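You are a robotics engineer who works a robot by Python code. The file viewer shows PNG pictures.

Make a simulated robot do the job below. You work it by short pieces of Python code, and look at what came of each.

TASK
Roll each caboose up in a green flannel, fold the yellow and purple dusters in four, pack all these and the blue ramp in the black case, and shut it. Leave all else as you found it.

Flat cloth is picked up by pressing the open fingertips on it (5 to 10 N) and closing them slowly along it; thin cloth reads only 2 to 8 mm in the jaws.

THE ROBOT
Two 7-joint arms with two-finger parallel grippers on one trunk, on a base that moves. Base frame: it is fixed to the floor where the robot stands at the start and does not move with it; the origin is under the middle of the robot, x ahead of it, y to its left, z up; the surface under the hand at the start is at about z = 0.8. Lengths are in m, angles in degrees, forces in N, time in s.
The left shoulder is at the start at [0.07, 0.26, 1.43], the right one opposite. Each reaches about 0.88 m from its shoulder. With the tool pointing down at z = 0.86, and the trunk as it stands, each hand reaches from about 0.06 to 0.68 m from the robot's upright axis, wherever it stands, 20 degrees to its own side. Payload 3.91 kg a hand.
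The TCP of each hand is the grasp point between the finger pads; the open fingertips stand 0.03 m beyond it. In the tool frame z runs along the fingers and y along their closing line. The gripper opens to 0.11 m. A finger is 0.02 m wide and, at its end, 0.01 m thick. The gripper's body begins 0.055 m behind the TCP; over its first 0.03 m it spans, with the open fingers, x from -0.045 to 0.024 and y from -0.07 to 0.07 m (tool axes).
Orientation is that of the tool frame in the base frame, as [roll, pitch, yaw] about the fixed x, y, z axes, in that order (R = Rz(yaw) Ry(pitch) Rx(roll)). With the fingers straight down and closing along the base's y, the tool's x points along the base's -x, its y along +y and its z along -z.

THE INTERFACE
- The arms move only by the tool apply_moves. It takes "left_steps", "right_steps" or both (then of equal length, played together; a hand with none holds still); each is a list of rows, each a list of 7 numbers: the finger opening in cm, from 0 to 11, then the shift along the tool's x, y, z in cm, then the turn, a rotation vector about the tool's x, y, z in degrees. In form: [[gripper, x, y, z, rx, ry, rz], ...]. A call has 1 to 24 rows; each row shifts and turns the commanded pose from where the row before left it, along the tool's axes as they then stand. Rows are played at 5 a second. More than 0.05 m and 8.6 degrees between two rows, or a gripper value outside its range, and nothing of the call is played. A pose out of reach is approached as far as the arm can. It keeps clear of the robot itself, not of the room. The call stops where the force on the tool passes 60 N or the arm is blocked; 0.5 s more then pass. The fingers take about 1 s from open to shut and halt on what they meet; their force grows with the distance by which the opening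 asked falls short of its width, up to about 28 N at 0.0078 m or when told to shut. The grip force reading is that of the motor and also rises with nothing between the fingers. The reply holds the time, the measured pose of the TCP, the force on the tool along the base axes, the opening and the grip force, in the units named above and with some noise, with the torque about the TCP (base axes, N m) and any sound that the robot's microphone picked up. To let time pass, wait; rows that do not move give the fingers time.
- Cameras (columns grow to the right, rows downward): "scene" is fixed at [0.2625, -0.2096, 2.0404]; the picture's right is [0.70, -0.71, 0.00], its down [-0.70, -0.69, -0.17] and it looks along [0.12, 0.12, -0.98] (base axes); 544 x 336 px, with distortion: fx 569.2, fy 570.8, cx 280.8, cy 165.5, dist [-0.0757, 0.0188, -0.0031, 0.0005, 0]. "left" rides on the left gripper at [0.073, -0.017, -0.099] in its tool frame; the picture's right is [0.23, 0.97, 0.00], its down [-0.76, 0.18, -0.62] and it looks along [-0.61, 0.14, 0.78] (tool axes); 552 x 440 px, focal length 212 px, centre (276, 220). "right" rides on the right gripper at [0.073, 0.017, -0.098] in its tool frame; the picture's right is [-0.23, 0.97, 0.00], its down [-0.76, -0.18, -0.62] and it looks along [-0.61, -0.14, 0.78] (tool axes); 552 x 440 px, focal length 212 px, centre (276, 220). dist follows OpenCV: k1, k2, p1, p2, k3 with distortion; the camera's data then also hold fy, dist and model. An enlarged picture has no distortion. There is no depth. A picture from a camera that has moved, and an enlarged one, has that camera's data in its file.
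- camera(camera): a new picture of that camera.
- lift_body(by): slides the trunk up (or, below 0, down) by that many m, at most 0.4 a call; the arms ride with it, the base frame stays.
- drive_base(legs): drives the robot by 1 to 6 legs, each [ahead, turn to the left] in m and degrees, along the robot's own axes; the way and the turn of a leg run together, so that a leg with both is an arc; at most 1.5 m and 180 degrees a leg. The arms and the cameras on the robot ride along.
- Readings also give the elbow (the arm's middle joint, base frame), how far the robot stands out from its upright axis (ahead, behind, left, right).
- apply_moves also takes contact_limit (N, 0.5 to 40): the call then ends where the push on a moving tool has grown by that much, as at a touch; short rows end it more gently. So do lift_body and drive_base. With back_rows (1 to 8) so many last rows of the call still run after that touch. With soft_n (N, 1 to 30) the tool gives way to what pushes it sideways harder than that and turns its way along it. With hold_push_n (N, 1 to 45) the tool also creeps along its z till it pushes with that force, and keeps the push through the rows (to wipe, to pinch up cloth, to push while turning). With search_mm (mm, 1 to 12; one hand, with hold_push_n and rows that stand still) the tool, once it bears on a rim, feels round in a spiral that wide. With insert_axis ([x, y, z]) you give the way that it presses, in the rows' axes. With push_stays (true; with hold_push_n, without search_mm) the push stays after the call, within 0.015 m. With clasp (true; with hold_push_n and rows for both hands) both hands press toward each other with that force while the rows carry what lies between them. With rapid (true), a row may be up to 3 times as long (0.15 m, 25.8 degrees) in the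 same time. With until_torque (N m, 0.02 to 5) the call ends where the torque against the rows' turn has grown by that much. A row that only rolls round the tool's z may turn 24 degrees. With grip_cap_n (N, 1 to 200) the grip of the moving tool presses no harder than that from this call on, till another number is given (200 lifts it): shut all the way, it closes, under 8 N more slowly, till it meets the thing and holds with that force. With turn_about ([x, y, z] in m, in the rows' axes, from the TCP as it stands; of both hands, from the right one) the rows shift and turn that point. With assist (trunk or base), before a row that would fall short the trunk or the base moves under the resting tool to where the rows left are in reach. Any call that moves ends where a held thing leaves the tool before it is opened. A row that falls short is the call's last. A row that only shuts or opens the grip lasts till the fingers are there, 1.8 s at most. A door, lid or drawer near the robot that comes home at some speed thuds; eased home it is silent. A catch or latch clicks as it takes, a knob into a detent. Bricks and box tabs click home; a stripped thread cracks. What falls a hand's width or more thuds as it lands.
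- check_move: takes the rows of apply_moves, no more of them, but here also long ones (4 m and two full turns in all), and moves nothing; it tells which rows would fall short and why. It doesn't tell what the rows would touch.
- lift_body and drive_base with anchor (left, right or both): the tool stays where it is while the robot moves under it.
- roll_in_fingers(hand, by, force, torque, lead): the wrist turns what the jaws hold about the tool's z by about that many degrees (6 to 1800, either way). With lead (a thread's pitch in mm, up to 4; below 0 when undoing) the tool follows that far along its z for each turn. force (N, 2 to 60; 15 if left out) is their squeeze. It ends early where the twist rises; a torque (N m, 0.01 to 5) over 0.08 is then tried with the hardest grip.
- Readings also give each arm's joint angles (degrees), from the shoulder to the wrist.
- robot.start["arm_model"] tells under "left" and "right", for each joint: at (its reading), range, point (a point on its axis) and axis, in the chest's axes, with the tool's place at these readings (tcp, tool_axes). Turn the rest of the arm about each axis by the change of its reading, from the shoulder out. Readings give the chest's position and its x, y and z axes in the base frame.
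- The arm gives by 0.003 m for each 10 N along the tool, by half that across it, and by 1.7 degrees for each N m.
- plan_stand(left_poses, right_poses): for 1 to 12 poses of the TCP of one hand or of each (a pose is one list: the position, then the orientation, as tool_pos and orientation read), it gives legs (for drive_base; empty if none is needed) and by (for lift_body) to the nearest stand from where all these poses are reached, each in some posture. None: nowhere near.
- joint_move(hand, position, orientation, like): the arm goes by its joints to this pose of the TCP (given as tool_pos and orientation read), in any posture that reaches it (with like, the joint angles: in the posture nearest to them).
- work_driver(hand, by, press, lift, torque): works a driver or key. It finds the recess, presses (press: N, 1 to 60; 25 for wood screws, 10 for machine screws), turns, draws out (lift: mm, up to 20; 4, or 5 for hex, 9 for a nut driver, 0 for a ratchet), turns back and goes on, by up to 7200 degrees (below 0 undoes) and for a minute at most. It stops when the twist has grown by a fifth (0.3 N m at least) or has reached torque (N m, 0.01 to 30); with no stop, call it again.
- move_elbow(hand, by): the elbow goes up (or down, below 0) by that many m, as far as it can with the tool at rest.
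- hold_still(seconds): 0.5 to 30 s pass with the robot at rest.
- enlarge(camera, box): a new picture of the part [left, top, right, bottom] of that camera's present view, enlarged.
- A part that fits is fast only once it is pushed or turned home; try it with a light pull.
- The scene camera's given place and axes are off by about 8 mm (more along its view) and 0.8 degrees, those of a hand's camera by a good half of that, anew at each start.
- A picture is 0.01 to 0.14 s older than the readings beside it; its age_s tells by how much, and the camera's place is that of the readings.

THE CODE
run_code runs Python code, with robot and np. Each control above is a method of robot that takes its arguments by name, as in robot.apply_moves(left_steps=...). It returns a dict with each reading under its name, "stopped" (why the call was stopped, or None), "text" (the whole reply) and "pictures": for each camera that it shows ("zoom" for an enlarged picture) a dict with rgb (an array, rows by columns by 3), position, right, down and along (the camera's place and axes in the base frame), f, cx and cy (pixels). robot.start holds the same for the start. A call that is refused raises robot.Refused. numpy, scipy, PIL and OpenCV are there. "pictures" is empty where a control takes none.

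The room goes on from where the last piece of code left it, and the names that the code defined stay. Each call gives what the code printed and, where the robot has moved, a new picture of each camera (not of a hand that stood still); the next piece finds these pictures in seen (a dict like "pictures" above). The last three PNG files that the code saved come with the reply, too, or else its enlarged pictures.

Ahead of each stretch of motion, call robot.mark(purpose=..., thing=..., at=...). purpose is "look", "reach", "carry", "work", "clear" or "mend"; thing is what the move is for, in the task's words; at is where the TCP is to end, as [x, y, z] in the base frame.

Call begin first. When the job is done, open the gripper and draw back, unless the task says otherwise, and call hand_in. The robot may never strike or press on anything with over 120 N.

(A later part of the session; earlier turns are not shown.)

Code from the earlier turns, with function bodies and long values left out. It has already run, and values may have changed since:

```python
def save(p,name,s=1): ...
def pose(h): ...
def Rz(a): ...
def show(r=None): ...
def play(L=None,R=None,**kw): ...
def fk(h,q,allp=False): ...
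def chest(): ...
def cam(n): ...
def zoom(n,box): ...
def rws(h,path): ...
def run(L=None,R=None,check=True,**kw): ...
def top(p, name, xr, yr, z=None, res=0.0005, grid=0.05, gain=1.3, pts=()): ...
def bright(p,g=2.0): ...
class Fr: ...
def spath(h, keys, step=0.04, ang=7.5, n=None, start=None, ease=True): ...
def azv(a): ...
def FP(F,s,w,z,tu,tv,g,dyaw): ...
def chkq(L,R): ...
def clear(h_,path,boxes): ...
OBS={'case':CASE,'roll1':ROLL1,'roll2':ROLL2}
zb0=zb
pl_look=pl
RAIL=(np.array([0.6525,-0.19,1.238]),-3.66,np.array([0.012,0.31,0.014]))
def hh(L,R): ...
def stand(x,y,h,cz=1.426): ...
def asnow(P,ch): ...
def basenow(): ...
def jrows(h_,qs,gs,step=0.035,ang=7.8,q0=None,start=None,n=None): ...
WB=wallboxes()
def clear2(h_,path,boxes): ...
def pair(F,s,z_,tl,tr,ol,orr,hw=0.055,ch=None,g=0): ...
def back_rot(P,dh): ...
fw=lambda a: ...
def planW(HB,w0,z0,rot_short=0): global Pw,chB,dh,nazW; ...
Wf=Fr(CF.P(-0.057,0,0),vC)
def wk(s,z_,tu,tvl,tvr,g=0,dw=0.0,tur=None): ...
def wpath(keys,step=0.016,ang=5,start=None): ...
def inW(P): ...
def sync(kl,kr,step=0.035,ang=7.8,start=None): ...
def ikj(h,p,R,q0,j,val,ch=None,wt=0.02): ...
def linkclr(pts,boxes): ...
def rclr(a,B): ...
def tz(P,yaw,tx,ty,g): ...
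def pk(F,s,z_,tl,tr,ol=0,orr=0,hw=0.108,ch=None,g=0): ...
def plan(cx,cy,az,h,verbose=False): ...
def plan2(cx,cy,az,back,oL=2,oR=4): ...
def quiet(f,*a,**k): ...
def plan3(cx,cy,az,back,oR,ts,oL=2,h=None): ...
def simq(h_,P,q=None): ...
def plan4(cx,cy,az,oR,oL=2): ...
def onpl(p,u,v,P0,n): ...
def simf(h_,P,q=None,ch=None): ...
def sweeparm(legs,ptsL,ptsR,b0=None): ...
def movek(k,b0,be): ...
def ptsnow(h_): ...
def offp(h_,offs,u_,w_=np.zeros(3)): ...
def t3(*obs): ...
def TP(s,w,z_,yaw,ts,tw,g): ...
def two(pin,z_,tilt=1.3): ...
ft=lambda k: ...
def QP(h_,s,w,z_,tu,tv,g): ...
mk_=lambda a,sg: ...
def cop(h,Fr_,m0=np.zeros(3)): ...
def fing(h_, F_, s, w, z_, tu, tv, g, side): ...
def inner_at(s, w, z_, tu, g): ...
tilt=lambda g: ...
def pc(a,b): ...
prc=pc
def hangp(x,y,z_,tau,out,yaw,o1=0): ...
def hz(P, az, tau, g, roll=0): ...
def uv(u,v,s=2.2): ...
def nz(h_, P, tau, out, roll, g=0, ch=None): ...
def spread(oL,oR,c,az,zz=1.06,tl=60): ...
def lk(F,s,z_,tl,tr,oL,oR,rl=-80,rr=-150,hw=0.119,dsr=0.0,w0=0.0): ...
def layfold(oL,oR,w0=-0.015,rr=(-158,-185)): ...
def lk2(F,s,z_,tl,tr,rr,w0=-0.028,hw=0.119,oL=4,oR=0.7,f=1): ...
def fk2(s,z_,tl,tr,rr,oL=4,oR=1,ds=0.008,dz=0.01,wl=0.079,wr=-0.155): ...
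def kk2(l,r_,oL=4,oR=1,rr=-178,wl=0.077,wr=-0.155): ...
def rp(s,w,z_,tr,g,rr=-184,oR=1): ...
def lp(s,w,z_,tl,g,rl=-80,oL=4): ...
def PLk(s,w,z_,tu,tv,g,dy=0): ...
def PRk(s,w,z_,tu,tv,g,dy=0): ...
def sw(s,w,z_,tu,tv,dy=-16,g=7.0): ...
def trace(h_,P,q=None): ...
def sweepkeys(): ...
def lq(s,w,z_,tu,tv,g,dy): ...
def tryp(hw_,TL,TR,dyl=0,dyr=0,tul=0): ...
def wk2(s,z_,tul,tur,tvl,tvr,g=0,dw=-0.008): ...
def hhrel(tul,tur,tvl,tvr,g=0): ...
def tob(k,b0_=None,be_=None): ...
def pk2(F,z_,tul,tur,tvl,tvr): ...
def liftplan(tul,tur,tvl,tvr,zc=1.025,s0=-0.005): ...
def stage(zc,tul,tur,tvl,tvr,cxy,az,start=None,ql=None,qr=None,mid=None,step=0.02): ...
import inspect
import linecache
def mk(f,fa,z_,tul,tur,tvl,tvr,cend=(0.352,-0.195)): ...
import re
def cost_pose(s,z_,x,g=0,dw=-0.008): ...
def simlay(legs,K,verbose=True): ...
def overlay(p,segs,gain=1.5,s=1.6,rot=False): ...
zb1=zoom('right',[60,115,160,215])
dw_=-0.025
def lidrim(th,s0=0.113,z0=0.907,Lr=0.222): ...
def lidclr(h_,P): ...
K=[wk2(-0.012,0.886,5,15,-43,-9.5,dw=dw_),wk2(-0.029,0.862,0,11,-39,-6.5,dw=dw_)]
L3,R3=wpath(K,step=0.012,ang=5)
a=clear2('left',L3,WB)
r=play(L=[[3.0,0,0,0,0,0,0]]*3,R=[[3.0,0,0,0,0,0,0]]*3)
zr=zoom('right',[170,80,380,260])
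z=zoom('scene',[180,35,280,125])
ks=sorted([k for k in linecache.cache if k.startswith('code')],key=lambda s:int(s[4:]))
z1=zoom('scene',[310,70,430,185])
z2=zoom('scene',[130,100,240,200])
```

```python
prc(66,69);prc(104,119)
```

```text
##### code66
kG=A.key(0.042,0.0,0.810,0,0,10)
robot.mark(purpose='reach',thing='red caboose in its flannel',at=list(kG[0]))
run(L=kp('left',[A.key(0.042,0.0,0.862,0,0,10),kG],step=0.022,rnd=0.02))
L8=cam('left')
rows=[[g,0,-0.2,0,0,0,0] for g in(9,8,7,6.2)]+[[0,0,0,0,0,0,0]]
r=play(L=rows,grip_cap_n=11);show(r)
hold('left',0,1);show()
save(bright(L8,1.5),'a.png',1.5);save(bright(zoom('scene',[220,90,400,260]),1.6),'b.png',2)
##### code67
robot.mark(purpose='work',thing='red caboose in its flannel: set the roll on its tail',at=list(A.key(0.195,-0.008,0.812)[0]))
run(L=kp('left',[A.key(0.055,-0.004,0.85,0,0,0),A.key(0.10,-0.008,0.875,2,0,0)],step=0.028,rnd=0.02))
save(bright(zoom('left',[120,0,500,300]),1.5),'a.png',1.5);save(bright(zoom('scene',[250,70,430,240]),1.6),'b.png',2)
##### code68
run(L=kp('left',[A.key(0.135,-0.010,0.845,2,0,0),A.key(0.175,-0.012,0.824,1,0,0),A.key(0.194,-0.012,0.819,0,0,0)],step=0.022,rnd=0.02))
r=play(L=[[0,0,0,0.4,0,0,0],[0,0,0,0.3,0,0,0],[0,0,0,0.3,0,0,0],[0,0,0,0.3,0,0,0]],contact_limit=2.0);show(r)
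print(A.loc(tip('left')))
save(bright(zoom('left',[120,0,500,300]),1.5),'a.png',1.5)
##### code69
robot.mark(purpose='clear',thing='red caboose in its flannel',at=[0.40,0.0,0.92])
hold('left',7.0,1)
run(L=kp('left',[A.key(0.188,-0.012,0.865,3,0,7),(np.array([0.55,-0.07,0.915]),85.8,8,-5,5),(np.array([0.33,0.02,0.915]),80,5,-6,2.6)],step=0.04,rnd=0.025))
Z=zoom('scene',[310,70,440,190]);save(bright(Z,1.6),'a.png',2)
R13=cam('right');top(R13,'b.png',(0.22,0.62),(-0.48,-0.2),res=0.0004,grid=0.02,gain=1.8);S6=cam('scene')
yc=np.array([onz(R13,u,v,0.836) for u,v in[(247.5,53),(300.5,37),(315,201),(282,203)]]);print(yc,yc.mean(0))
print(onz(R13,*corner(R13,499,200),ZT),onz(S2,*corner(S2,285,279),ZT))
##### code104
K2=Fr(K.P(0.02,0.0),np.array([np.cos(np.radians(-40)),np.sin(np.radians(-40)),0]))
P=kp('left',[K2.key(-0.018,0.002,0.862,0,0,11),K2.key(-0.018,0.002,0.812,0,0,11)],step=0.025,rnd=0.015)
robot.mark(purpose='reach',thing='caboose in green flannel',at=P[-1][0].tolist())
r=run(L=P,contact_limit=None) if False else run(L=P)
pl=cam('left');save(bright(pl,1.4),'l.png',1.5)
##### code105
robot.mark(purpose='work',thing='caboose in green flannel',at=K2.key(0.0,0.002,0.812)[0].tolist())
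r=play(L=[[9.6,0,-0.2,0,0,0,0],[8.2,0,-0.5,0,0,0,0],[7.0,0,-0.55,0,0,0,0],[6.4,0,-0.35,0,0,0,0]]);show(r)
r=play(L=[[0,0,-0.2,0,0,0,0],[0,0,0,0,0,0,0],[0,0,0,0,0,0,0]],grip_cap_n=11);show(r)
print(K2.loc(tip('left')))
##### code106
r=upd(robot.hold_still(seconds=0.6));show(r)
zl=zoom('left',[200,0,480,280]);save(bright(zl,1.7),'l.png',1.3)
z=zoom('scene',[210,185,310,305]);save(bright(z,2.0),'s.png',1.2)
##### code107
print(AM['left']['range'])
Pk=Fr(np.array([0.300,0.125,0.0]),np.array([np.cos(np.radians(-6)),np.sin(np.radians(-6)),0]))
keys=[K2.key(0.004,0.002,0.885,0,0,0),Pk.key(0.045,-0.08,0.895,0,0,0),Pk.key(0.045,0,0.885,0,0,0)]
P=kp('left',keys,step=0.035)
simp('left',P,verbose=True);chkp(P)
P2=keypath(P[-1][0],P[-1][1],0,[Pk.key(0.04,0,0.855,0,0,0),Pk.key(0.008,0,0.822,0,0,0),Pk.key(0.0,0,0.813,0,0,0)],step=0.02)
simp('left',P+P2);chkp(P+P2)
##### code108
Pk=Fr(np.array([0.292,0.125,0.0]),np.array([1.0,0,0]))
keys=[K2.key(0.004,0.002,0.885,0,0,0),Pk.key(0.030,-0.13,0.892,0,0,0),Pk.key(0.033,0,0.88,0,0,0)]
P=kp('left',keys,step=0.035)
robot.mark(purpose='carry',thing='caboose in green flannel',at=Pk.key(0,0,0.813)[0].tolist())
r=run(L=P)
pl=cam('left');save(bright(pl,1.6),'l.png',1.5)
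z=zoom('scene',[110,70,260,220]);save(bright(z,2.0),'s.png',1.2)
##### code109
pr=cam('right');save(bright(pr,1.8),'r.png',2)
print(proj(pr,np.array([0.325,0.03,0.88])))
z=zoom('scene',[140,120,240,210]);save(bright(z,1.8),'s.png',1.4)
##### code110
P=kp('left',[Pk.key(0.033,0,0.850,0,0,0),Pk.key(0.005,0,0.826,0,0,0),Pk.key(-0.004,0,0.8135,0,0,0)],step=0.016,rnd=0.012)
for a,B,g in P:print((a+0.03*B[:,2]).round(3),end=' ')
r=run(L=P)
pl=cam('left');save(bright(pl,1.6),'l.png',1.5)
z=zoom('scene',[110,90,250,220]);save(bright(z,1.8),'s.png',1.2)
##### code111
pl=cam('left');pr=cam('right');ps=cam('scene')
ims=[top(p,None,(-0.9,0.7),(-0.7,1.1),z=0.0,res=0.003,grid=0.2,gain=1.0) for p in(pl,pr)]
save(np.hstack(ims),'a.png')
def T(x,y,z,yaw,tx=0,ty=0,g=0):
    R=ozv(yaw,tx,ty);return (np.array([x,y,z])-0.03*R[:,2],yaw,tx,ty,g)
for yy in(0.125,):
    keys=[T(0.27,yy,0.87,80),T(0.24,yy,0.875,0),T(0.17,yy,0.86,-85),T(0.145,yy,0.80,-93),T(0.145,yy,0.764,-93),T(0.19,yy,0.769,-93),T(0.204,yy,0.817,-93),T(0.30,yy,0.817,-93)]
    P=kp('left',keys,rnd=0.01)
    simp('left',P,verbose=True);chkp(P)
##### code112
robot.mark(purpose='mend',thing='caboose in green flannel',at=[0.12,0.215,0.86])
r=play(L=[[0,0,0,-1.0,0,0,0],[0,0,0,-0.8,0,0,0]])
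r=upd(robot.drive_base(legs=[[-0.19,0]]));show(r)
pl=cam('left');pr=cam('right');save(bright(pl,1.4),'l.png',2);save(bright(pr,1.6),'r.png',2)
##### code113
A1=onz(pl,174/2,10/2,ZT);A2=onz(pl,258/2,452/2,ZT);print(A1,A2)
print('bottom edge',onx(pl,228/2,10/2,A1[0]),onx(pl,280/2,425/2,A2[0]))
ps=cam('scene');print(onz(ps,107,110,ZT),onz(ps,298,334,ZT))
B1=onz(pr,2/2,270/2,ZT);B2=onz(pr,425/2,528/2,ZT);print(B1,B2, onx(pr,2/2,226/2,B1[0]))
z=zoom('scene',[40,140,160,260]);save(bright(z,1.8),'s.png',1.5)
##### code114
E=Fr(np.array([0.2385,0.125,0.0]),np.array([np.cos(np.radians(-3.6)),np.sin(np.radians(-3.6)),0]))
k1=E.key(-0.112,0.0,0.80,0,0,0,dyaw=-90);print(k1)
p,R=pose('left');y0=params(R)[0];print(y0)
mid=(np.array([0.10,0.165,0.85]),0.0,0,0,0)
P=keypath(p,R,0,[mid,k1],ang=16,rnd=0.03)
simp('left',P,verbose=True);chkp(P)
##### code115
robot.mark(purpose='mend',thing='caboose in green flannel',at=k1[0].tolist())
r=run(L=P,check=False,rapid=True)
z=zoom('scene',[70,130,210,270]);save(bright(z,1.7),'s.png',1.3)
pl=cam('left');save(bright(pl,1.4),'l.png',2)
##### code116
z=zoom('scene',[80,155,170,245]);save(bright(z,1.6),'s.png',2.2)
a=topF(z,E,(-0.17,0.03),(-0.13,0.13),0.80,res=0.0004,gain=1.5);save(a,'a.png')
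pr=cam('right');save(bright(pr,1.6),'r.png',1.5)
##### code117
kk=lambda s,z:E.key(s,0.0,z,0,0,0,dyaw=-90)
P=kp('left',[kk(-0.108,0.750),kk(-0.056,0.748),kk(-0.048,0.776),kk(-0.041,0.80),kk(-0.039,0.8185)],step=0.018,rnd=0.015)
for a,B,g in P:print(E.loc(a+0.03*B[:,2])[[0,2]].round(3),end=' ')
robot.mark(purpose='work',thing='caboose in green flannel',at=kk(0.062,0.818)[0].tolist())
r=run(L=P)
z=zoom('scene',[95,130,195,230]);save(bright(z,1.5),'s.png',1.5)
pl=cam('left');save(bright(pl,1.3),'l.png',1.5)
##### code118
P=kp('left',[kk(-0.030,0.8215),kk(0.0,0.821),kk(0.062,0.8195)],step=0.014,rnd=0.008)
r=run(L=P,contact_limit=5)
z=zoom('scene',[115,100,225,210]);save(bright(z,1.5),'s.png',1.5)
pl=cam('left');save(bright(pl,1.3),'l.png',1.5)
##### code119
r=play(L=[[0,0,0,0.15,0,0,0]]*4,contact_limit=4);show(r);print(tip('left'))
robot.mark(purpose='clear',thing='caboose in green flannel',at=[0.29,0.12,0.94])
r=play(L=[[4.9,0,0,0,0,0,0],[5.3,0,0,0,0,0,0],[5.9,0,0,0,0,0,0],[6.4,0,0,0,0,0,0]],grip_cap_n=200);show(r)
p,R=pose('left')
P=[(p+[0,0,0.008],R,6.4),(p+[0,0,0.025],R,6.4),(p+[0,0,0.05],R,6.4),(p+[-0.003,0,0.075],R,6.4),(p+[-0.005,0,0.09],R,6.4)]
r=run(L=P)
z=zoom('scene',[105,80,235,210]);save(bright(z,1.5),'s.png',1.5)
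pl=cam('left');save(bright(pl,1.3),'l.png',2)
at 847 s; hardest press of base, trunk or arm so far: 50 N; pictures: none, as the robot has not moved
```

```python
print(RAIL,OBS)
F1=Fr(np.array([0.647,-0.119,0.]),azv(-4));F2=Fr(np.array([0.303,0.121,0.]),azv(-3.7))
def fullsim(h_,P,q=None,ch=None):
    q_,pt=simf(h_,P,q,ch);trace(h_,P if ch is None else asnow(P,ch),q);return q_
for tvl in(-10,-18):
    kl=[FP(Wf,-0.025,0.012,0.905,0,-36,3.5,-90),FP(F2,0.10,0.0,0.945,22,-8,6,35),FP(F2,0.0,0.0,0.90,6,tvl,10,90)]
    kr=[FP(Wf,-0.03,-0.065,0.905,11,-8,3.5,90),FP(F1,-0.075,0.15,0.94,12,5,6,140),FP(F1,-0.01,0.0,0.885,8,0,10,90)]
    L,R=sync(kl,kr,step=0.035,ang=7.8);print(hh(L,R));ql=fullsim('left',L);qr=fullsim('right',R);clear2('left',L,WB);clear2('right',R,WB);print(chkq(L,R)[:200])
    L2,R2=sync([FP(F2,0,0,0.814,3,tvl,10,90)],[FP(F1,0,0,0.812,5,0,10,90)],step=0.025,start=(L[-1],R[-1]));ql=fullsim('left',L2,ql);qr=fullsim('right',R2,qr);clear('left',L2,{'case':OBS['case']})
```

```text
(array([ 0.6525, -0.19  ,  1.238 ]), -3.66, array([0.012, 0.31 , 0.014])) {'case': (array([0.5357, 0.1438, 0.8575]), -3.7, array([0.16  , 0.113 , 0.0585])), 'roll1': (array([ 0.635, -0.115,  0.822]), -4, array([0.052, 0.108, 0.024])), 'roll2': (array([0.3  , 0.14 , 0.822]), -3.6, array([0.04 , 0.1  , 0.024]))}
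[0.028 0.028 0.026 0.032 0.048 0.068 0.089 0.112 0.131 0.15  0.168 0.191
 0.217 0.246 0.261]
left 15 err 0.0 j2 margin -0.0 near sing -0.0 j4 110.0 j5 11.0 44.0 j6 -103.0 -59.0 wall 0.642 {'lid': 0.07, 'rail': 0.278} end [   1.    1.  -53.  109.   44. -103.   64.] [-0.    0.21  1.05]
[(7, 11, -58), (6, 12, -66), (4, 14, -72), (3, 16, -78), (2, 19, -83), (0, 21, -87), (0, 25, -91), (3, 28, -93), (5, 31, -96), (7, 33, -98), (8, 36, -100), (9, 38, -102), (9, 40, -103), (9, 42, -103), (8, 44, -103)]
right 15 err 0.0 j2 margin 5.3 near sing 5.3 j4 105.0 j5 -17.0 12.0 j6 -102.0 -89.0 wall 0.252 {'lid': 0.118, 'rail': 0.052} end [  5.   6.   7.  98.  12. -97. -74.] [ 0.32 -0.23  1.06]
[(6, -16, -89), (5, -16, -93), (6, -13, -95), (8, -10, -97), (9, -7, -99), (11, -5, -100), (12, -3, -101), (13, -1, -101), (13, 1, -102), (14, 3, -101), (14, 5, -101), (14, 7, -100), (14, 9, -99), (14, 11, -97), (14, 12, -96)]
left {'near': (0.01, 14), 'far': (0.212, 1), 'front': (0.032, 1), 'back': (0.07, 1), 'lid': (0.057, 6), 'minz': 0.8777}
right {'near': (0.111, 1), 'far': (0.055, 10), 'front': (0.022, 5), 'back': (0.107, 1), 'lid': (0.088, 2), 'minz': 0.8769}
every row is in reach
left 5 err 0.0 j2 margin -0.9 near sing -0.9 j4 106.0 j5 20.0 44.0 j6 -101.0 -89.0 wall 0.614 {'lid': 0.076, 'rail': 0.337} end [ -7.  -8. -34.  93.  20. -89.  67.] [-0.01  0.14  1.06]
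[(7, 44, -101), (5, 43, -97), (2, 42, -94), (-1, 32, -90), (-1, 19, -88)]
right 5 err 0.0 j2 margin 12.0 near sing 12.0 j4 96.0 j5 10.0 12.0 j6 -95.0 -85.0 wall 0.256 {'lid': 0.304, 'rail': 0.076} end [  8.   3.  13.  81.  10. -85. -77.] [ 0.33 -0.21  1.06]
[(14, 12, -95), (13, 11, -92), (12, 11, -89), (12, 10, -86), (12, 10, -85)]
left {'case': (0.0, 5), 'wall': 0.53, 'minz': 0.8091}
[0.028 0.028 0.026 0.031 0.044 0.062 0.082 0.103 0.123 0.142 0.159 0.179
 0.201 0.226 0.255 0.268]
left 16 err 0.0 j2 margin -0.3 near sing -0.3 j4 110.0 j5 11.0 49.0 j6 -106.0 -58.0 wall 0.641 {'lid': 0.062, 'rail': 0.278} end [  -3.   -5.  -42.  107.   49. -106.   47.] [0.   0.17 1.06]
[(7, 11, -58), (7, 12, -66), (4, 13, -72), (3, 16, -77), (2, 18, -82), (1, 21, -86), (0, 29, -90), (1, 32, -93), (2, 34, -96), (3, 37, -98), (4, 39, -101), (4, 41, -103), (4, 43, -104), (3, 45, -105), (3, 48, -105), (2, 49, -105)]
right 16 err 0.0 j2 margin 5.3 near sing 5.3 j4 106.0 j5 -17.0 12.0 j6 -102.0 -89.0 wall 0.252 {'lid': 0.118, 'rail': 0.052} end [  5.   6.   7.  98.  12. -97. -74.] [ 0.32 -0.23  1.06]
[(6, -16, -88), (5, -16, -92), (6, -13, -94), (8, -10, -97), (9, -8, -98), (10, -6, -100), (12, -3, -101), (13, -1, -101), (13, 0, -102), (14, 1, -102), (14, 3, -101), (14, 5, -101), (14, 7, -100), (14, 9, -99), (14, 11, -97), (14, 12, -96)]
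left {'near': (0.01, 15), 'far': (0.212, 1), 'front': (0.03, 1), 'back': (0.069, 1), 'lid': (0.056, 7), 'minz': 0.8766}
right {'near': (0.111, 1), 'far': (0.055, 11), 'front': (0.022, 5), 'back': (0.106, 1), 'lid': (0.088, 2), 'minz': 0.8769}
every row is in reach
left 5 err 0.0004 j2 margin -8.6 near sing -8.6 j4 105.0 j5 24.0 84.0 j6 -104.0 -91.0 wall 0.574 {'lid': 0.054, 'rail': 0.341} end [ -9. -16. -21.  91.  24. -91.  50.] [0.01 0.1  1.07]
[(1, 49, -104), (0, 61, -102), (-2, 83, -101), (-8, 45, -92), (-9, 23, -90)]
right 5 err 0.0 j2 margin 12.0 near sing 12.0 j4 96.0 j5 10.0 12.0 j6 -95.0 -85.0 wall 0.256 {'lid': 0.304, 'rail': 0.076} end [  8.   3.  13.  81.  10. -85. -77.] [ 0.33 -0.21  1.06]
[(14, 12, -95), (13, 11, -92), (12, 11, -89), (12, 10, -86), (12, 10, -85)]
left {'case': (-0.0, 5), 'wall': 0.549, 'minz': 0.8077}
at 847 s; hardest press of base, trunk or arm so far: 50 N; pictures: scene
```

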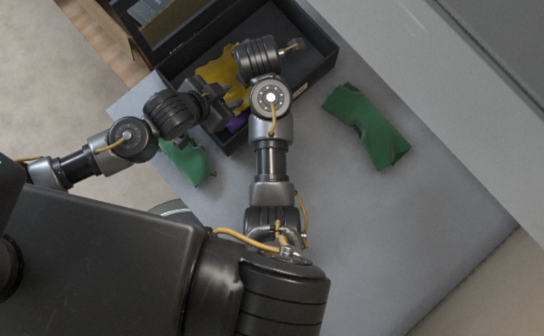

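```python
CX=lambda w,s=0.:Fr(np.array([*Wf.P(s,w,0)[:2],0.]),azv(-3.7))
C1=CX(-0.170);C2=CX(-0.06)
for tvl in(8,16):
    print('#####',tvl)
    kl=[FP(Wf,-0.025,0.018,0.905,0,-38,3.5,-90),FP(F2,0.105,0.0,0.94,26,6,6,35),FP(F2,0.005,0.0,0.90,14,tvl,9,90)]
    kr=[FP(Wf,-0.03,-0.068,0.905,11,-8,3.5,90),FP(F1,-0.075,0.15,0.94,14,3,6,140),FP(F1,-0.01,0.0,0.885,10,0,10,90)]
    L,R=sync(kl,kr,step=0.035,ang=7.8);print(hh(L,R).min());ql=fullsim('left',L);qr=fullsim('right',R);clear2('left',L,WB);print(chkq(L,R)[:200])
    L2,R2=sync([FP(F2,0,0,0.816,11,tvl,9,90)],[FP(F1,0,0,0.813,6,0,10,90)],step=0.025,start=(L[-1],R[-1]));ql=fullsim('left',L2,ql);qr=fullsim('right',R2,qr);clear('left',L2,{'case':OBS['case']})
    P=spath('left',[FP(F2,-0.005,0,0.90,14,tvl,4.5,90),FP(F2,0.02,0.01,0.97,25,tvl,4.5,90),FP(C2,-0.08,0,0.97,25,tvl,4.5,90),FP(C2,-0.06,0,0.91,18,tvl,4.5,90),FP(C2,0,0,0.845,11,tvl,4.5,90)],start=L2[-1]);fullsim('left',P,ql);clear2('left',P,WB)
P=spath('right',[FP(F1,-0.005,0,0.87,10,0,4.5,90),FP(F1,-0.04,0.03,0.97,20,0,4.5,90),FP(C1,-0.08,-0.03,0.97,20,0,4.5,90),FP(C1,-0.07,0,0.90,18,0,4.5,90),FP(C1,0,0,0.817,14,0,4.5,90)],start=R2[-1]);fullsim('right',P,qr);clear2('right',P,WB)
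```

```text
##### 8
0.033
left 15 err 0.0 j2 margin 7.3 near sing 14.2 j4 107.0 j5 12.0 76.0 j6 -104.0 -57.0 wall 0.688 {'lid': 0.08, 'rail': 0.297} end [  33.    6. -110.  107.   76. -104.   91.] [0.13 0.33 1.11]
[(7, 11, -57), (8, 15, -63), (9, 25, -68), (10, 36, -73), (12, 46, -79), (14, 53, -84), (16, 58, -90), (17, 62, -93), (18, 64, -96), (19, 66, -99), (19, 68, -101), (19, 70, -103), (20, 72, -103), (20, 74, -103), (21, 75, -103)]
right 15 err 0.0 j2 margin 5.4 near sing 5.4 j4 106.0 j5 -17.0 13.0 j6 -102.0 -89.0 wall 0.244 {'lid': 0.118, 'rail': 0.058} end [  4.   7.   6.  99.  13. -95. -72.] [ 0.32 -0.24  1.06]
[(6, -16, -88), (5, -16, -92), (7, -13, -94), (9, -10, -96), (11, -8, -98), (13, -5, -100), (15, -3, -101), (16, -1, -101), (16, 0, -101), (16, 3, -101), (16, 5, -100), (16, 7, -99), (16, 9, -97), (15, 11, -95), (14, 12, -94)]
left {'near': (0.014, 14), 'far': (0.215, 1), 'front': (0.029, 1), 'back': (0.069, 1), 'lid': (0.068, 2), 'minz': 0.8764}
every row is in reach
left 5 err 0.0 j2 margin 11.0 near sing 11.0 j4 104.0 j5 62.0 76.0 j6 -102.0 -82.0 wall 0.699 {'lid': 0.15, 'rail': 0.362} end [  6.   3. -76.  91.  62. -82.  70.] [0.02 0.23 1.05]
[(20, 76, -101), (18, 75, -97), (16, 71, -91), (12, 64, -85), (11, 61, -82)]
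right 5 err 0.0 j2 margin 12.0 near sing 12.0 j4 97.0 j5 10.0 12.0 j6 -94.0 -85.0 wall 0.25 {'lid': 0.304, 'rail': 0.079} end [  8.   3.  12.  82.  10. -85. -76.] [ 0.33 -0.21  1.06]
[(14, 12, -93), (13, 11, -90), (12, 11, -88), (12, 10, -85), (12, 9, -84)]
left {'case': (0.014, 2), 'wall': 0.489, 'minz': 0.8045}
left 13 err 0.0 j2 margin -0.7 near sing -0.3 j4 121.0 j5 -25.0 67.0 j6 -104.0 -70.0 wall 0.678 {'lid': 0.032, 'rail': 0.173} end [ 35. -16. -54.  46. -25. -70. 133.] [0.22 0.22 1.15]
[(15, 66, -88), (21, 66, -97), (24, 63, -102), (26, 58, -104), (27, 57, -102), (25, 61, -100), (20, 61, -98), (14, 58, -94), (9, 54, -92), (2, 46, -85), (0, 23, -81), (-1, -6, -76), (-1, -24, -69)]
left {'near': (0.027, 1), 'far': (0.102, 13), 'front': (0.037, 13), 'back': (0.075, 13), 'lid': (0.08, 9), 'minz': 0.8258}
##### 16
0.033
left 15 err 0.0 j2 margin 7.3 near sing 14.2 j4 105.0 j5 12.0 72.0 j6 -110.0 -57.0 wall 0.688 {'lid': 0.08, 'rail': 0.297} end [  40.    1. -122.  103.   72. -110.  106.] [0.18 0.32 1.13]
[(7, 11, -57), (8, 15, -63), (9, 25, -68), (10, 36, -73), (12, 46, -79), (14, 53, -84), (16, 58, -90), (17, 62, -94), (18, 64, -97), (18, 66, -101), (18, 67, -104), (18, 68, -106), (17, 69, -108), (17, 71, -109), (17, 72, -110)]
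right 15 err 0.0 j2 margin 5.4 near sing 5.4 j4 106.0 j5 -17.0 13.0 j6 -102.0 -89.0 wall 0.244 {'lid': 0.118, 'rail': 0.058} end [  4.   7.   6.  99.  13. -95. -72.] [ 0.32 -0.24  1.06]
[(6, -16, -88), (5, -16, -92), (7, -13, -94), (9, -10, -96), (11, -8, -98), (13, -5, -100), (15, -3, -101), (16, -1, -101), (16, 0, -101), (16, 3, -101), (16, 5, -100), (16, 7, -99), (16, 9, -97), (15, 11, -95), (14, 12, -94)]
left {'near': (0.012, 14), 'far': (0.215, 1), 'front': (0.029, 1), 'back': (0.069, 1), 'lid': (0.068, 2), 'minz': 0.8764}
every row is in reach
left 5 err 0.0 j2 margin 13.4 near sing 13.4 j4 101.0 j5 67.0 73.0 j6 -108.0 -91.0 wall 0.734 {'lid': 0.149, 'rail': 0.363} end [ 18.   2. -98.  86.  67. -91.  86.] [0.08 0.26 1.07]
[(17, 72, -108), (16, 72, -104), (16, 71, -99), (14, 68, -93), (13, 66, -90)]
right 5 err 0.0 j2 margin 12.0 near sing 12.0 j4 97.0 j5 10.0 12.0 j6 -94.0 -85.0 wall 0.25 {'lid': 0.304, 'rail': 0.079} end [  8.   3.  12.  82.  10. -85. -76.] [ 0.33 -0.21  1.06]
[(14, 12, -93), (13, 11, -90), (12, 11, -88), (12, 10, -85), (12, 9, -84)]
left {'case': (0.014, 2), 'wall': 0.471, 'minz': 0.803}
left 13 err 0.0001 j2 margin -2.3 near sing -0.1 j4 118.0 j5 -22.0 69.0 j6 -112.0 -71.0 wall 0.682 {'lid': 0.052, 'rail': 0.176} end [ 38. -18. -64.  42. -22. -71. 140.] [0.24 0.21 1.16]
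[(16, 68, -97), (18, 67, -105), (19, 64, -109), (20, 61, -112), (20, 60, -110), (21, 63, -108), (19, 64, -104), (16, 62, -100), (12, 58, -97), (5, 50, -88), (0, 37, -82), (-1, 0, -78), (-2, -22, -71)]
left {'near': (0.026, 1), 'far': (0.099, 13), 'front': (0.023, 13), 'back': (0.088, 13), 'lid': (0.093, 9), 'minz': 0.8244}
right 17 err 0.0 j2 margin 12.2 near sing 12.2 j4 118.0 j5 -2.0 13.0 j6 -107.0 -72.0 wall 0.188 {'lid': 0.046, 'rail': 0.05} end [ 31.  -1. -28.  51.  -2. -72. -27.] [ 0.42 -0.1   1.12]
[(12, 10, -85), (13, 11, -89), (14, 12, -92), (17, 12, -97), (21, 11, -102), (25, 9, -103), (26, 7, -104), (26, 5, -105), (25, 4, -106), (23, 3, -106), (21, 3, -106), (19, 3, -104), (17, 3, -96), (15, 2, -89), (14, 1, -83), (13, -1, -75), (13, -2, -71)]
right {'near': (0.118, 14), 'far': (0.008, 17), 'front': (0.018, 17), 'back': (0.061, 16), 'lid': (0.062, 15), 'minz': 0.8096}
at 847 s; hardest press of base, trunk or arm so far: 50 N; pictures: scene
```

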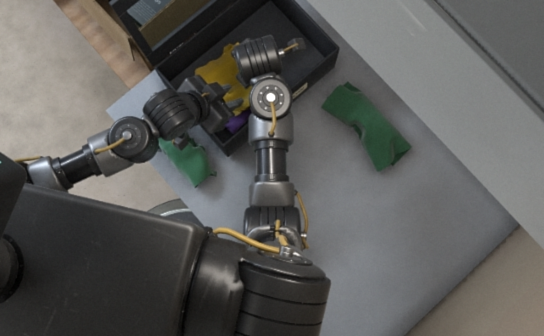

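```python
q0=np.array([31,-1,-28,51,-2,-72,-27.]);st=FP(C1,0,0,0.817,14,0,6,90)
for tv,tu in((0,12),(12,12),(22,14)):
    print('####',tv,tu)
    P=spath('right',[FP(C1,-0.02,0,0.90,16,0,6,90),FP(C2,-0.05,0,0.95,22,tv*.6,8,90),FP(F2,0.03,0,0.94,22,tv,9,90),FP(F2,0.0,0,0.88,16,tv,9,90),FP(F2,0,0,0.816,tu,tv,9,90)],start=st);q1=fullsim('right',P,q0);clear('right',P[-5:],{'case':OBS['case']})
    P=spath('right',[FP(F2,-0.005,0,0.90,tu+5,tv,4.5,90),FP(F2,0.02,0.01,0.97,25,tv,4.5,90),FP(C2,-0.08,0,0.97,25,tv,4.5,90),FP(C2,-0.06,0,0.91,18,tv,4.5,90),FP(C2,0,0,0.845,tu,tv,4.5,90)],start=P[-1]);fullsim('right',P,q1);clear2('right',P,WB)
print('left, heading 20')
ch20=stand(0.048,-0.044,20,1.43)
P=spath('left',[FP(F2,-0.005,0,0.90,14,8,4.5,90),FP(F2,0.02,0.01,0.97,25,8,4.5,90),FP(C2,-0.08,0,0.97,25,8,4.5,90),FP(C2,-0.06,0,0.91,18,8,4.5,90),FP(C2,0,0,0.845,11,8,4.5,90)],start=FP(F2,0,0,0.816,11,8,9,90));fullsim('left',P,np.array([6,3,-76,91,62,-82,70.]),ch20)
```

```text
#### 0 12
right 15 err 0.0047 j2 margin 13.4 near sing 13.4 j4 109.0 j5 -2.0 1.0 j6 -115.0 -77.0 wall 0.301 {'lid': 0.046, 'rail': 0.087} end [ 11.   4. -70.  90.   1. -93.  14.] [ 0.31 -0.18  1.06]
[(14, -2, -77), (15, -1, -85), (15, -1, -90), (16, 0, -95), (17, 0, -100), (18, 1, -104), (18, 1, -107), (18, 1, -110), (18, 0, -113), (18, 0, -114), (17, 0, -114), (16, 0, -111), (15, 1, -104), (14, 1, -96), (13, 0, -93)]
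right {'case': (0.017, 5), 'wall': 0.51, 'minz': 0.805}
right 13 err 0.0215 j2 margin 11.8 near sing 11.8 j4 109.0 j5 -4.0 1.0 j6 -115.0 -87.0 wall 0.303 {'lid': 0.047, 'rail': 0.175} end [ 20.   0. -35.  75.  -4. -87. -16.] [ 0.37 -0.13  1.08]
[(14, 0, -97), (14, 0, -104), (14, 0, -112), (16, 0, -114), (17, 0, -114), (17, 0, -114), (18, 0, -114), (19, 0, -113), (18, 0, -109), (16, 0, -101), (14, 0, -95), (13, -2, -89), (12, -4, -87)]
right {'near': (0.028, 1), 'far': (0.106, 13), 'front': (0.045, 13), 'back': (0.062, 13), 'lid': (0.063, 9), 'minz': 0.8261}
#### 12 12
right 15 err 0.0 j2 margin 13.8 near sing 14.6 j4 116.0 j5 -3.0 2.0 j6 -106.0 -77.0 wall 0.269 {'lid': 0.047, 'rail': 0.087} end [ 14.  12. -78.  96.  -3. -82.  26.] [ 0.35 -0.21  1.07]
[(14, -2, -77), (15, -1, -85), (15, -1, -90), (16, 0, -93), (17, 0, -97), (19, 1, -99), (21, 1, -100), (22, 1, -102), (24, 0, -104), (24, -1, -105), (24, -2, -106), (23, -2, -101), (23, -1, -93), (22, -2, -85), (22, -3, -81)]
right {'case': (0.016, 2), 'wall': 0.48, 'minz': 0.8028}
right 13 err 0.0 j2 margin 12.0 near sing 15.7 j4 117.0 j5 -12.0 -1.0 j6 -112.0 -77.0 wall 0.273 {'lid': 0.093, 'rail': 0.177} end [ 13.   2. -27.  83. -12. -77. -16.] [ 0.34 -0.17  1.07]
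[(22, -2, -86), (22, -2, -93), (22, -3, -101), (21, -4, -110), (21, -4, -112), (23, -3, -109), (24, -2, -105), (24, -1, -101), (22, -1, -97), (19, -2, -89), (16, -5, -84), (13, -10, -79), (12, -12, -77)]
right {'near': (0.028, 1), 'far': (0.102, 13), 'front': (0.022, 13), 'back': (0.081, 13), 'lid': (0.086, 9), 'minz': 0.824}
#### 22 14
right 15 err 0.0 j2 margin 13.8 near sing 14.6 j4 119.0 j5 -5.0 2.0 j6 -96.0 -73.0 wall 0.266 {'lid': 0.047, 'rail': 0.087} end [  30.   15. -104.   99.    0.  -73.   49.] [ 0.44 -0.19  1.11]
[(14, -2, -77), (15, -1, -85), (15, -1, -90), (16, 0, -92), (17, 0, -94), (20, 1, -94), (23, 2, -94), (26, 2, -94), (29, 0, -95), (31, -2, -96), (31, -5, -96), (30, -4, -91), (30, -3, -83), (29, 0, -76), (29, 0, -73)]
right {'case': (0.014, 2), 'wall': 0.456, 'minz': 0.7994}
right 13 err 0.0 j2 margin 14.8 near sing 26.6 j4 121.0 j5 -19.0 5.0 j6 -103.0 -65.0 wall 0.254 {'lid': 0.129, 'rail': 0.138} end [  9.   6. -25.  87. -19. -65. -12.] [ 0.33 -0.2   1.06]
[(29, 0, -78), (29, 0, -85), (29, 0, -93), (28, 0, -101), (29, 0, -103), (31, 2, -99), (33, 4, -94), (31, 4, -90), (27, 2, -86), (20, -4, -78), (17, -10, -72), (15, -16, -67), (15, -18, -65)]
right {'near': (0.028, 1), 'far': (0.102, 13), 'front': (0.006, 13), 'back': (0.097, 10), 'lid': (0.103, 9), 'minz': 0.8207}
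left, heading 20
left 13 err 0.0 j2 margin -0.1 near sing 6.4 j4 129.0 j5 31.0 71.0 j6 -106.0 -78.0 wall 0.662 {'lid': 0.078, 'rail': 0.173} end [ 21. -12. -40.  64.  31. -78.  78.] [0.2  0.19 1.1 ]
[(25, 70, -92), (30, 66, -99), (32, 60, -103), (34, 51, -105), (35, 49, -104), (35, 56, -102), (33, 62, -101), (29, 64, -100), (23, 64, -98), (14, 57, -91), (6, 49, -85), (0, 41, -79), (0, 31, -78)]
at 847 s; hardest press of base, trunk or arm so far: 50 N; pictures: none, as the robot has not moved
```

```python
save(bright(zb0,1.2),'a.png',1.6);save(pl_look,'b.png',1.6)
print(zb0['position'],zb1['position'],zb0['f'],zb1['f'])
save(np.hstack([top(p,None,(0.40,0.90),(0.88,1.30),z=0.805,res=0.0007,gain=1.2) for p in(zb0,zb1)]),'c.png')
```

```text
[0.3866 0.5677 1.2502] [0.5569 0.0517 1.1361] 1221.8 934.9
at 847 s; hardest press of base, trunk or arm so far: 50 N; pictures: a.png, b.png, c.png
```

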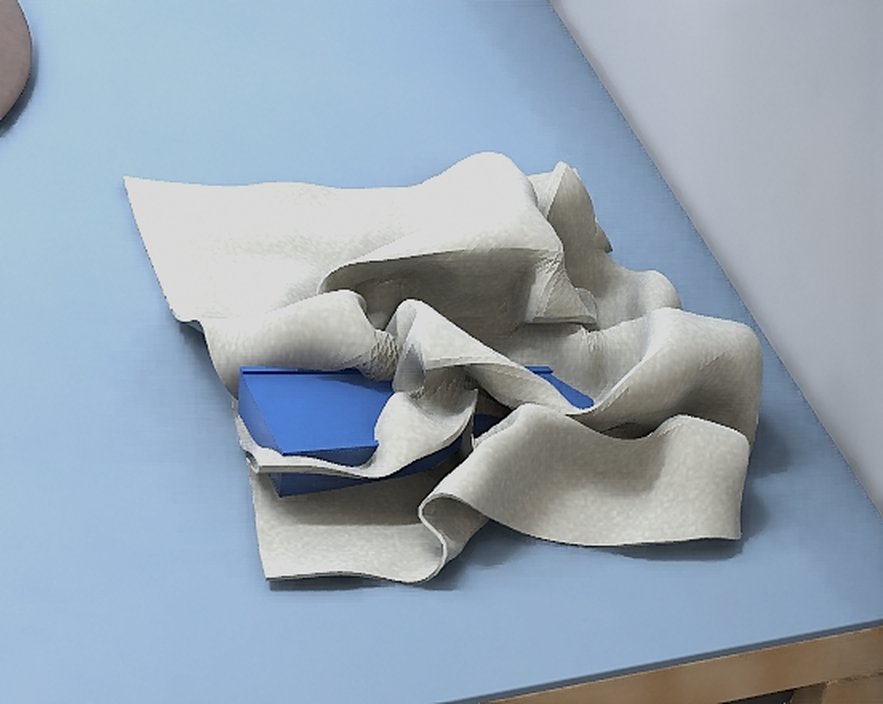

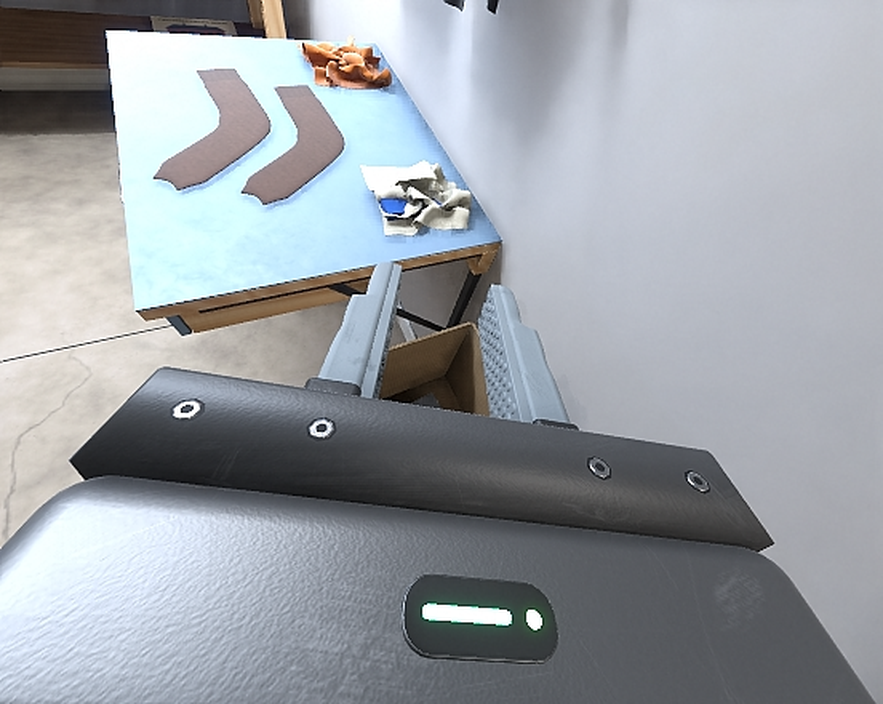

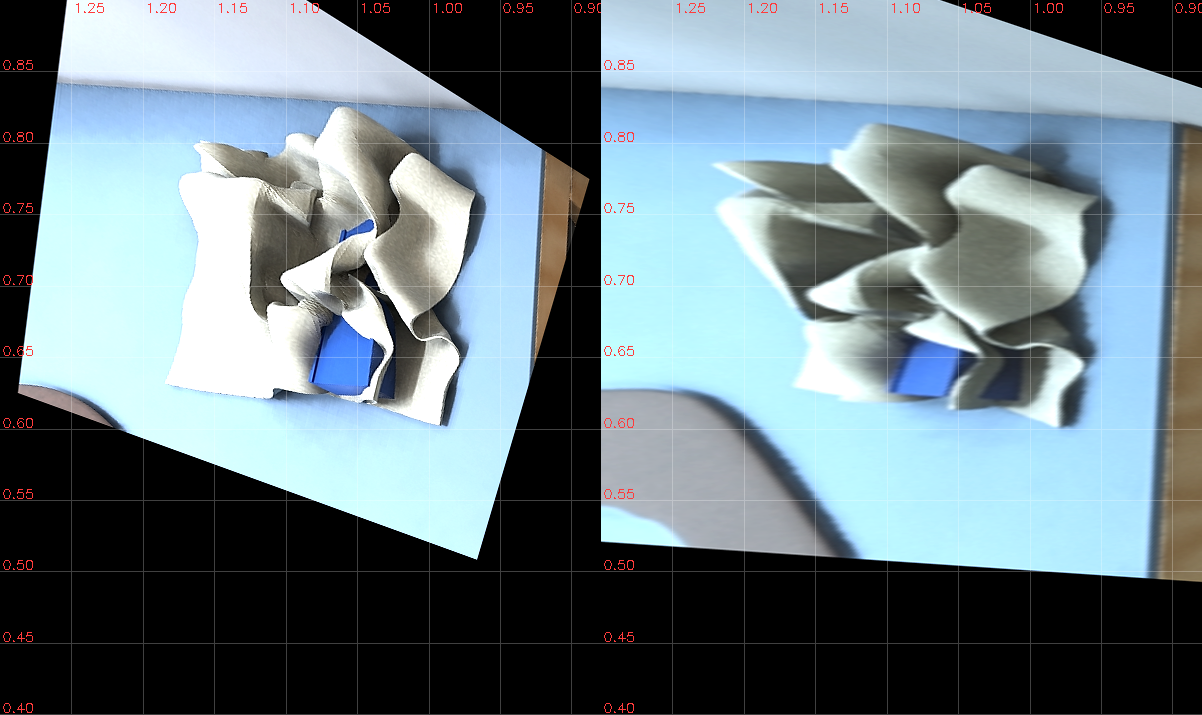

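```python
bx,by,bh=basenow();BW=lambda a,b,z_:np.array([bx,by,0])+Rz(bh)@np.array([a,b,z_])
kpark=nz('left',BW(0.31,0.27,0.97),35,0,0,3.0);print(kpark[0])
kl=[FP(Wf,-0.025,0.018,0.915,0,-38,3.0,-90),FP(F2,0.03,0.03,0.955,0,-36,3.0,0+0*90) if False else nz('left',[0.30,0.16,0.975],36,0,0,3.0),kpark]
kr=[FP(Wf,-0.03,-0.068,0.915,11,-8,3.5,90),FP(F1,-0.07,0.15,0.945,14,3,6,140),FP(F1,-0.008,0.0,0.875,9,0,10,90)]
L,R=sync(kl,kr,step=0.035,ang=7.8);print(len(L),hh(L,R).min());ql=fullsim('left',L);qr=fullsim('right',R);clear2('left',L,WB);clear2('right',R,WB);clear('left',L,OBS);clear('right',R[-6:],OBS);print(chkq(L,R)[:200])
```

```text
[0.1536 0.3408 0.9946]
15 0.031
left 15 err 0.0002 j2 margin -0.0 near sing None j4 141.0 j5 12.0 67.0 j6 -77.0 -57.0 wall 0.547 {'lid': 0.081, 'rail': 0.302} end [-26.  16. -31. 141.  67. -68. -34.] [-0.2   0.22  1.09]
[(7, 11, -57), (8, 14, -63), (10, 13, -67), (13, 14, -71), (17, 16, -74), (23, 19, -76), (27, 19, -76), (0, 50, -74), (0, 57, -70), (3, 58, -68), (6, 60, -66), (10, 61, -65), (14, 64, -66), (20, 66, -66), (23, 67, -67)]
right 15 err 0.0 j2 margin 4.5 near sing 4.5 j4 105.0 j5 -17.0 12.0 j6 -103.0 -89.0 wall 0.25 {'lid': 0.117, 'rail': 0.056} end [  5.   6.   7.  96.  12. -94. -73.] [ 0.32 -0.23  1.06]
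[(5, -16, -89), (4, -17, -93), (6, -14, -95), (8, -11, -97), (10, -9, -99), (12, -7, -100), (14, -4, -101), (15, -2, -102), (16, 0, -102), (16, 2, -102), (16, 4, -101), (16, 6, -99), (15, 8, -97), (14, 10, -95), (14, 11, -93)]
left {'near': (0.031, 1), 'far': (0.212, 1), 'front': (0.028, 1), 'back': (0.069, 1), 'lid': (0.059, 5), 'minz': 0.8758}
right {'near': (0.112, 1), 'far': (0.052, 11), 'front': (0.028, 6), 'back': (0.106, 1), 'lid': (0.087, 3), 'minz': 0.8659}
left {'case': (-0.04, 1), 'roll1': (0.161, 1), 'roll2': (0.068, 1), 'wall': 0.541, 'minz': 0.8758}
right {'case': (0.028, 1), 'roll1': (0.02, 6), 'roll2': (0.237, 1), 'wall': 0.283, 'minz': 0.8659}
every row is in reach
at 847 s; hardest press of base, trunk or arm so far: 50 N; pictures: scene
```

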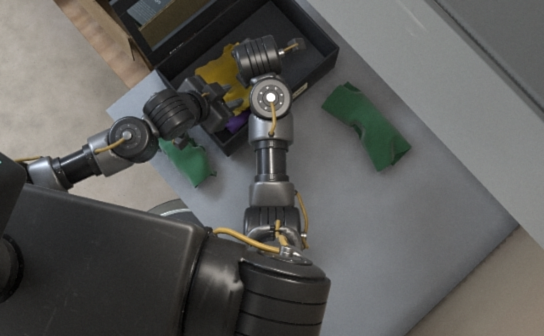

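```python
for pk_,tau,out in(((0.40,0.30,0.95),28,0),((0.42,0.30,0.94),28,8),((0.42,0.28,0.94),30,-8)):
    kpark=nz('left',BW(*pk_),tau,out,0,3.0);print('##',kpark[0])
    kl=[FP(Wf,-0.025,0.018,0.915,0,-38,3.0,-90),nz('left',[0.315,0.185,0.945],32,out,0,3.0),kpark]
    L,R=sync(kl,kr,step=0.035,ang=7.8);print(len(L),hh(L,R).min());ql=fullsim('left',L);clear2('left',L,WB)
```

```text
## [0.2174 0.4147 0.9765]
15 0.031
left 15 err 0.0001 j2 margin 7.1 near sing 26.2 j4 131.0 j5 6.0 67.0 j6 -85.0 -58.0 wall 0.687 {'lid': 0.081, 'rail': 0.302} end [ -8.  19. -28. 126.  67. -85. -27.] [-0.11  0.3   1.07]
[(7, 11, -57), (8, 14, -64), (10, 14, -67), (13, 15, -71), (17, 16, -74), (20, 14, -75), (16, 6, -77), (29, 18, -77), (44, 21, -79), (51, 17, -79), (53, 23, -80), (47, 42, -80), (36, 58, -81), (28, 65, -84), (26, 66, -85)]
left {'near': (0.027, 5), 'far': (0.213, 1), 'front': (0.03, 1), 'back': (0.071, 1), 'lid': (0.047, 5), 'minz': 0.878}
## [0.2369 0.4222 0.9662]
15 0.031
left 15 err 0.0 j2 margin 7.1 near sing 35.6 j4 128.0 j5 12.0 84.0 j6 -91.0 -58.0 wall 0.687 {'lid': 0.081, 'rail': 0.302} end [ 24.  40. -83. 120.  84. -90.   6.] [-0.04  0.47  1.15]
[(7, 11, -57), (8, 14, -64), (12, 20, -68), (18, 30, -72), (27, 45, -77), (36, 53, -82), (38, 52, -85), (39, 49, -88), (40, 48, -89), (43, 49, -90), (48, 52, -90), (53, 59, -89), (57, 71, -89), (55, 83, -90), (53, 83, -90)]
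left {'near': (0.028, 5), 'far': (0.213, 1), 'front': (0.031, 1), 'back': (0.071, 1), 'lid': (0.055, 5), 'minz': 0.8782}
## [0.2414 0.4117 0.9657]
15 0.031
left 15 err 0.0001 j2 margin -0.1 near sing None j4 128.0 j5 -84.0 14.0 j6 -75.0 -57.0 wall 0.605 {'lid': 0.077, 'rail': 0.302} end [ -6.  19.   5. 121. -76. -65.  85.] [-0.1   0.32  1.07]
[(7, 11, -57), (8, 14, -63), (8, 9, -67), (8, 2, -70), (6, -9, -73), (0, -47, -75), (11, -83, -69), (15, -83, -68), (16, -81, -69), (18, -80, -68), (20, -79, -68), (22, -78, -67), (24, -77, -65), (26, -76, -64), (26, -75, -64)]
left {'near': (0.025, 5), 'far': (0.212, 1), 'front': (0.03, 1), 'back': (0.07, 1), 'lid': (0.042, 5), 'minz': 0.8773}
at 847 s; hardest press of base, trunk or arm so far: 50 N; pictures: none, as the robot has not moved
```

```python
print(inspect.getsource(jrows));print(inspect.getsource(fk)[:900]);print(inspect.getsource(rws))
def fkw(h_,q,ch=None):
    c_,C_=ch or chest();o=fk(h_,np.array(q,float),True);return c_+C_@o[0],C_@o[1],(C_@o[2].T).T+c_
for q in([5,15,-25,105,0,-72,20],[0,14,-15,105,0,-72,10],[0,12,-10,100,0,-68,5]):
    p,R_,pts=fkw('left',q);print(q,p.round(3),R_[:,2].round(2),R_[:,0].round(2),pts[3].round(2))
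```

```text
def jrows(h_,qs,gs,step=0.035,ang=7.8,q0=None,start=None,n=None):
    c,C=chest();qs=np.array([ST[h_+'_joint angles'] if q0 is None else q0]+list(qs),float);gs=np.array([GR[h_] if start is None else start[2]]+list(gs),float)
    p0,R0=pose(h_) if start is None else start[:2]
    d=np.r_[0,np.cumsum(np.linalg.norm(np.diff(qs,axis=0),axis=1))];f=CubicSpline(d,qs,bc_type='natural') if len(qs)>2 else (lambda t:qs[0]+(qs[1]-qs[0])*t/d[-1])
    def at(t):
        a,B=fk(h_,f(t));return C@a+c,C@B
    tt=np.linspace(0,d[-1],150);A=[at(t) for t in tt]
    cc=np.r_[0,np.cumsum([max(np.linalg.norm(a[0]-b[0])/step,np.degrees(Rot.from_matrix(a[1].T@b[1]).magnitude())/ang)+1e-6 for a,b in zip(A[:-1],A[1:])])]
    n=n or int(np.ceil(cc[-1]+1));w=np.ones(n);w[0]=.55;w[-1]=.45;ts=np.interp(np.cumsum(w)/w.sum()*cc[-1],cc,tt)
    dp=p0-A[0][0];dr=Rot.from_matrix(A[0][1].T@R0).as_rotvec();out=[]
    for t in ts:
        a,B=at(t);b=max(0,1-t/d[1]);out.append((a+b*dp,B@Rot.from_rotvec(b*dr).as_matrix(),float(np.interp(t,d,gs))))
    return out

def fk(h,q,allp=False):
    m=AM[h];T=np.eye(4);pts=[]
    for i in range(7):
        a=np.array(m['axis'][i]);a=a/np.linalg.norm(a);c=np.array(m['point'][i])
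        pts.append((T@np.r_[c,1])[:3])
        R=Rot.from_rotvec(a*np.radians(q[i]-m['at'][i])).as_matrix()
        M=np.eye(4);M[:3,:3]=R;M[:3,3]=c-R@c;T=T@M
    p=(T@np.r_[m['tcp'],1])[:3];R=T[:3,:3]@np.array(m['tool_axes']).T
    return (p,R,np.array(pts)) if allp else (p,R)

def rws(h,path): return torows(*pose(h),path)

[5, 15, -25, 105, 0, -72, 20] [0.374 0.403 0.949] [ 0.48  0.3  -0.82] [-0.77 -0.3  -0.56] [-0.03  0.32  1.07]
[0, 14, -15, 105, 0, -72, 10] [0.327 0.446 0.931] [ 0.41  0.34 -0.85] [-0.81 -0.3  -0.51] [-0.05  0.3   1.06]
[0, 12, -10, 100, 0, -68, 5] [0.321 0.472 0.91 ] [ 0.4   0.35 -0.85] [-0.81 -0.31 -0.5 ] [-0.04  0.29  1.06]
at 847 s; hardest press of base, trunk or arm so far: 50 N; pictures: none, as the robot has not moved
```

```python
from scipy.optimize import least_squares
def qnat(h_,P,prior,wt=(0.02,0.05,0.1,0.02,1,1,1),ch=None,elb=None):
    prior=np.array(prior,float)
    def f(q):
        p,R_,pts=fkw(h_,q,ch);return np.r_[(p+0.03*R_[:,2]-P)*2000,(q-prior)*np.array(wt),max(0,10-(q[1]+7+0.23*max(q[0],0)))*3]
    return least_squares(f,prior).x
qs=[qnat('left',[0.452,0.125,0.93],[5,2,-50,98,11,-64,5]),qnat('left',[0.335,0.17,0.94],[0,8,-50,115,8,-72,8]),qnat('left',[0.275,0.32,0.935],[0,15,-30,118,4,-76,8]),qnat('left',[0.28,0.47,0.925],[0,18,-10,112,0,-76,8])]
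for q in qs:p,R_,pts=fkw('left',q);print(q.round(),p.round(3),R_[:,2].round(2),R_[:,0].round(2))
R=spath('right',kr,step=0.035,ang=7.8);L=jrows('left',qs,[3,3,3,3]);print(len(L),len(R))
n=max(len(L),len(R));R=spath('right',kr,step=0.035,ang=7.8,n=n);L=jrows('left',qs,[3,3,3,3],n=n)
print(hh(L,R));ql=fullsim('left',L);qr=fullsim('right',R);clear2('left',L,WB);clear2('right',R,WB);print(chkq(L,R)[:200])
```

```text
[  5.   2. -51. 102.  11. -64.   5.] [0.433 0.127 0.953] [ 0.64 -0.07 -0.76] [-0.76  0.05 -0.65]
[ -5.  15. -49. 122.   8. -72.   8.] [0.318 0.172 0.964] [ 0.58 -0.05 -0.81] [-0.81  0.05 -0.58]
[-12.  21. -29. 126.   4. -76.   8.] [0.261 0.314 0.961] [ 0.48  0.19 -0.86] [-0.86 -0.08 -0.5 ]
[ -7.  17. -10. 114.  -0. -76.   8.] [0.269 0.459 0.95 ] [ 0.37  0.38 -0.85] [-0.82 -0.3  -0.49]
16 15
[0.03  0.041 0.064 0.095 0.128 0.162 0.194 0.225 0.258 0.293 0.329 0.366
 0.406 0.447 0.492 0.513]
left 16 err 0.0 j2 margin 6.9 near sing None j4 126.0 j5 1.0 11.0 j6 -76.0 -56.0 wall 0.686 {'lid': 0.08, 'rail': 0.306} end [ -7.  16. -10. 114.   1. -76.   7.] [-0.09  0.29  1.07]
[(7, 10, -55), (8, 11, -60), (10, 11, -65), (13, 11, -68), (16, 10, -69), (19, 9, -71), (22, 8, -72), (24, 7, -73), (26, 6, -74), (27, 5, -75), (28, 4, -75), (28, 3, -76), (27, 3, -76), (26, 2, -76), (24, 1, -76), (23, 1, -75)]
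right 16 err 0.0 j2 margin 4.5 near sing 4.5 j4 105.0 j5 -17.0 12.0 j6 -103.0 -89.0 wall 0.25 {'lid': 0.117, 'rail': 0.056} end [  5.   6.   7.  96.  12. -94. -73.] [ 0.32 -0.23  1.06]
[(6, -16, -88), (4, -17, -93), (6, -15, -95), (8, -12, -97), (9, -10, -98), (11, -7, -100), (13, -5, -101), (15, -3, -102), (15, -1, -102), (16, 0, -102), (16, 2, -101), (16, 4, -100), (16, 7, -99), (15, 9, -97), (14, 11, -95), (14, 11, -93)]
left {'near': (0.029, 1), 'far': (0.21, 1), 'front': (0.026, 1), 'back': (0.068, 1), 'lid': (0.057, 5), 'minz': 0.8735}
right {'near': (0.111, 1), 'far': (0.053, 12), 'front': (0.027, 6), 'back': (0.105, 1), 'lid': (0.087, 3), 'minz': 0.8659}
every row is in reach
at 847 s; hardest press of base, trunk or arm so far: 50 N; pictures: scene
```

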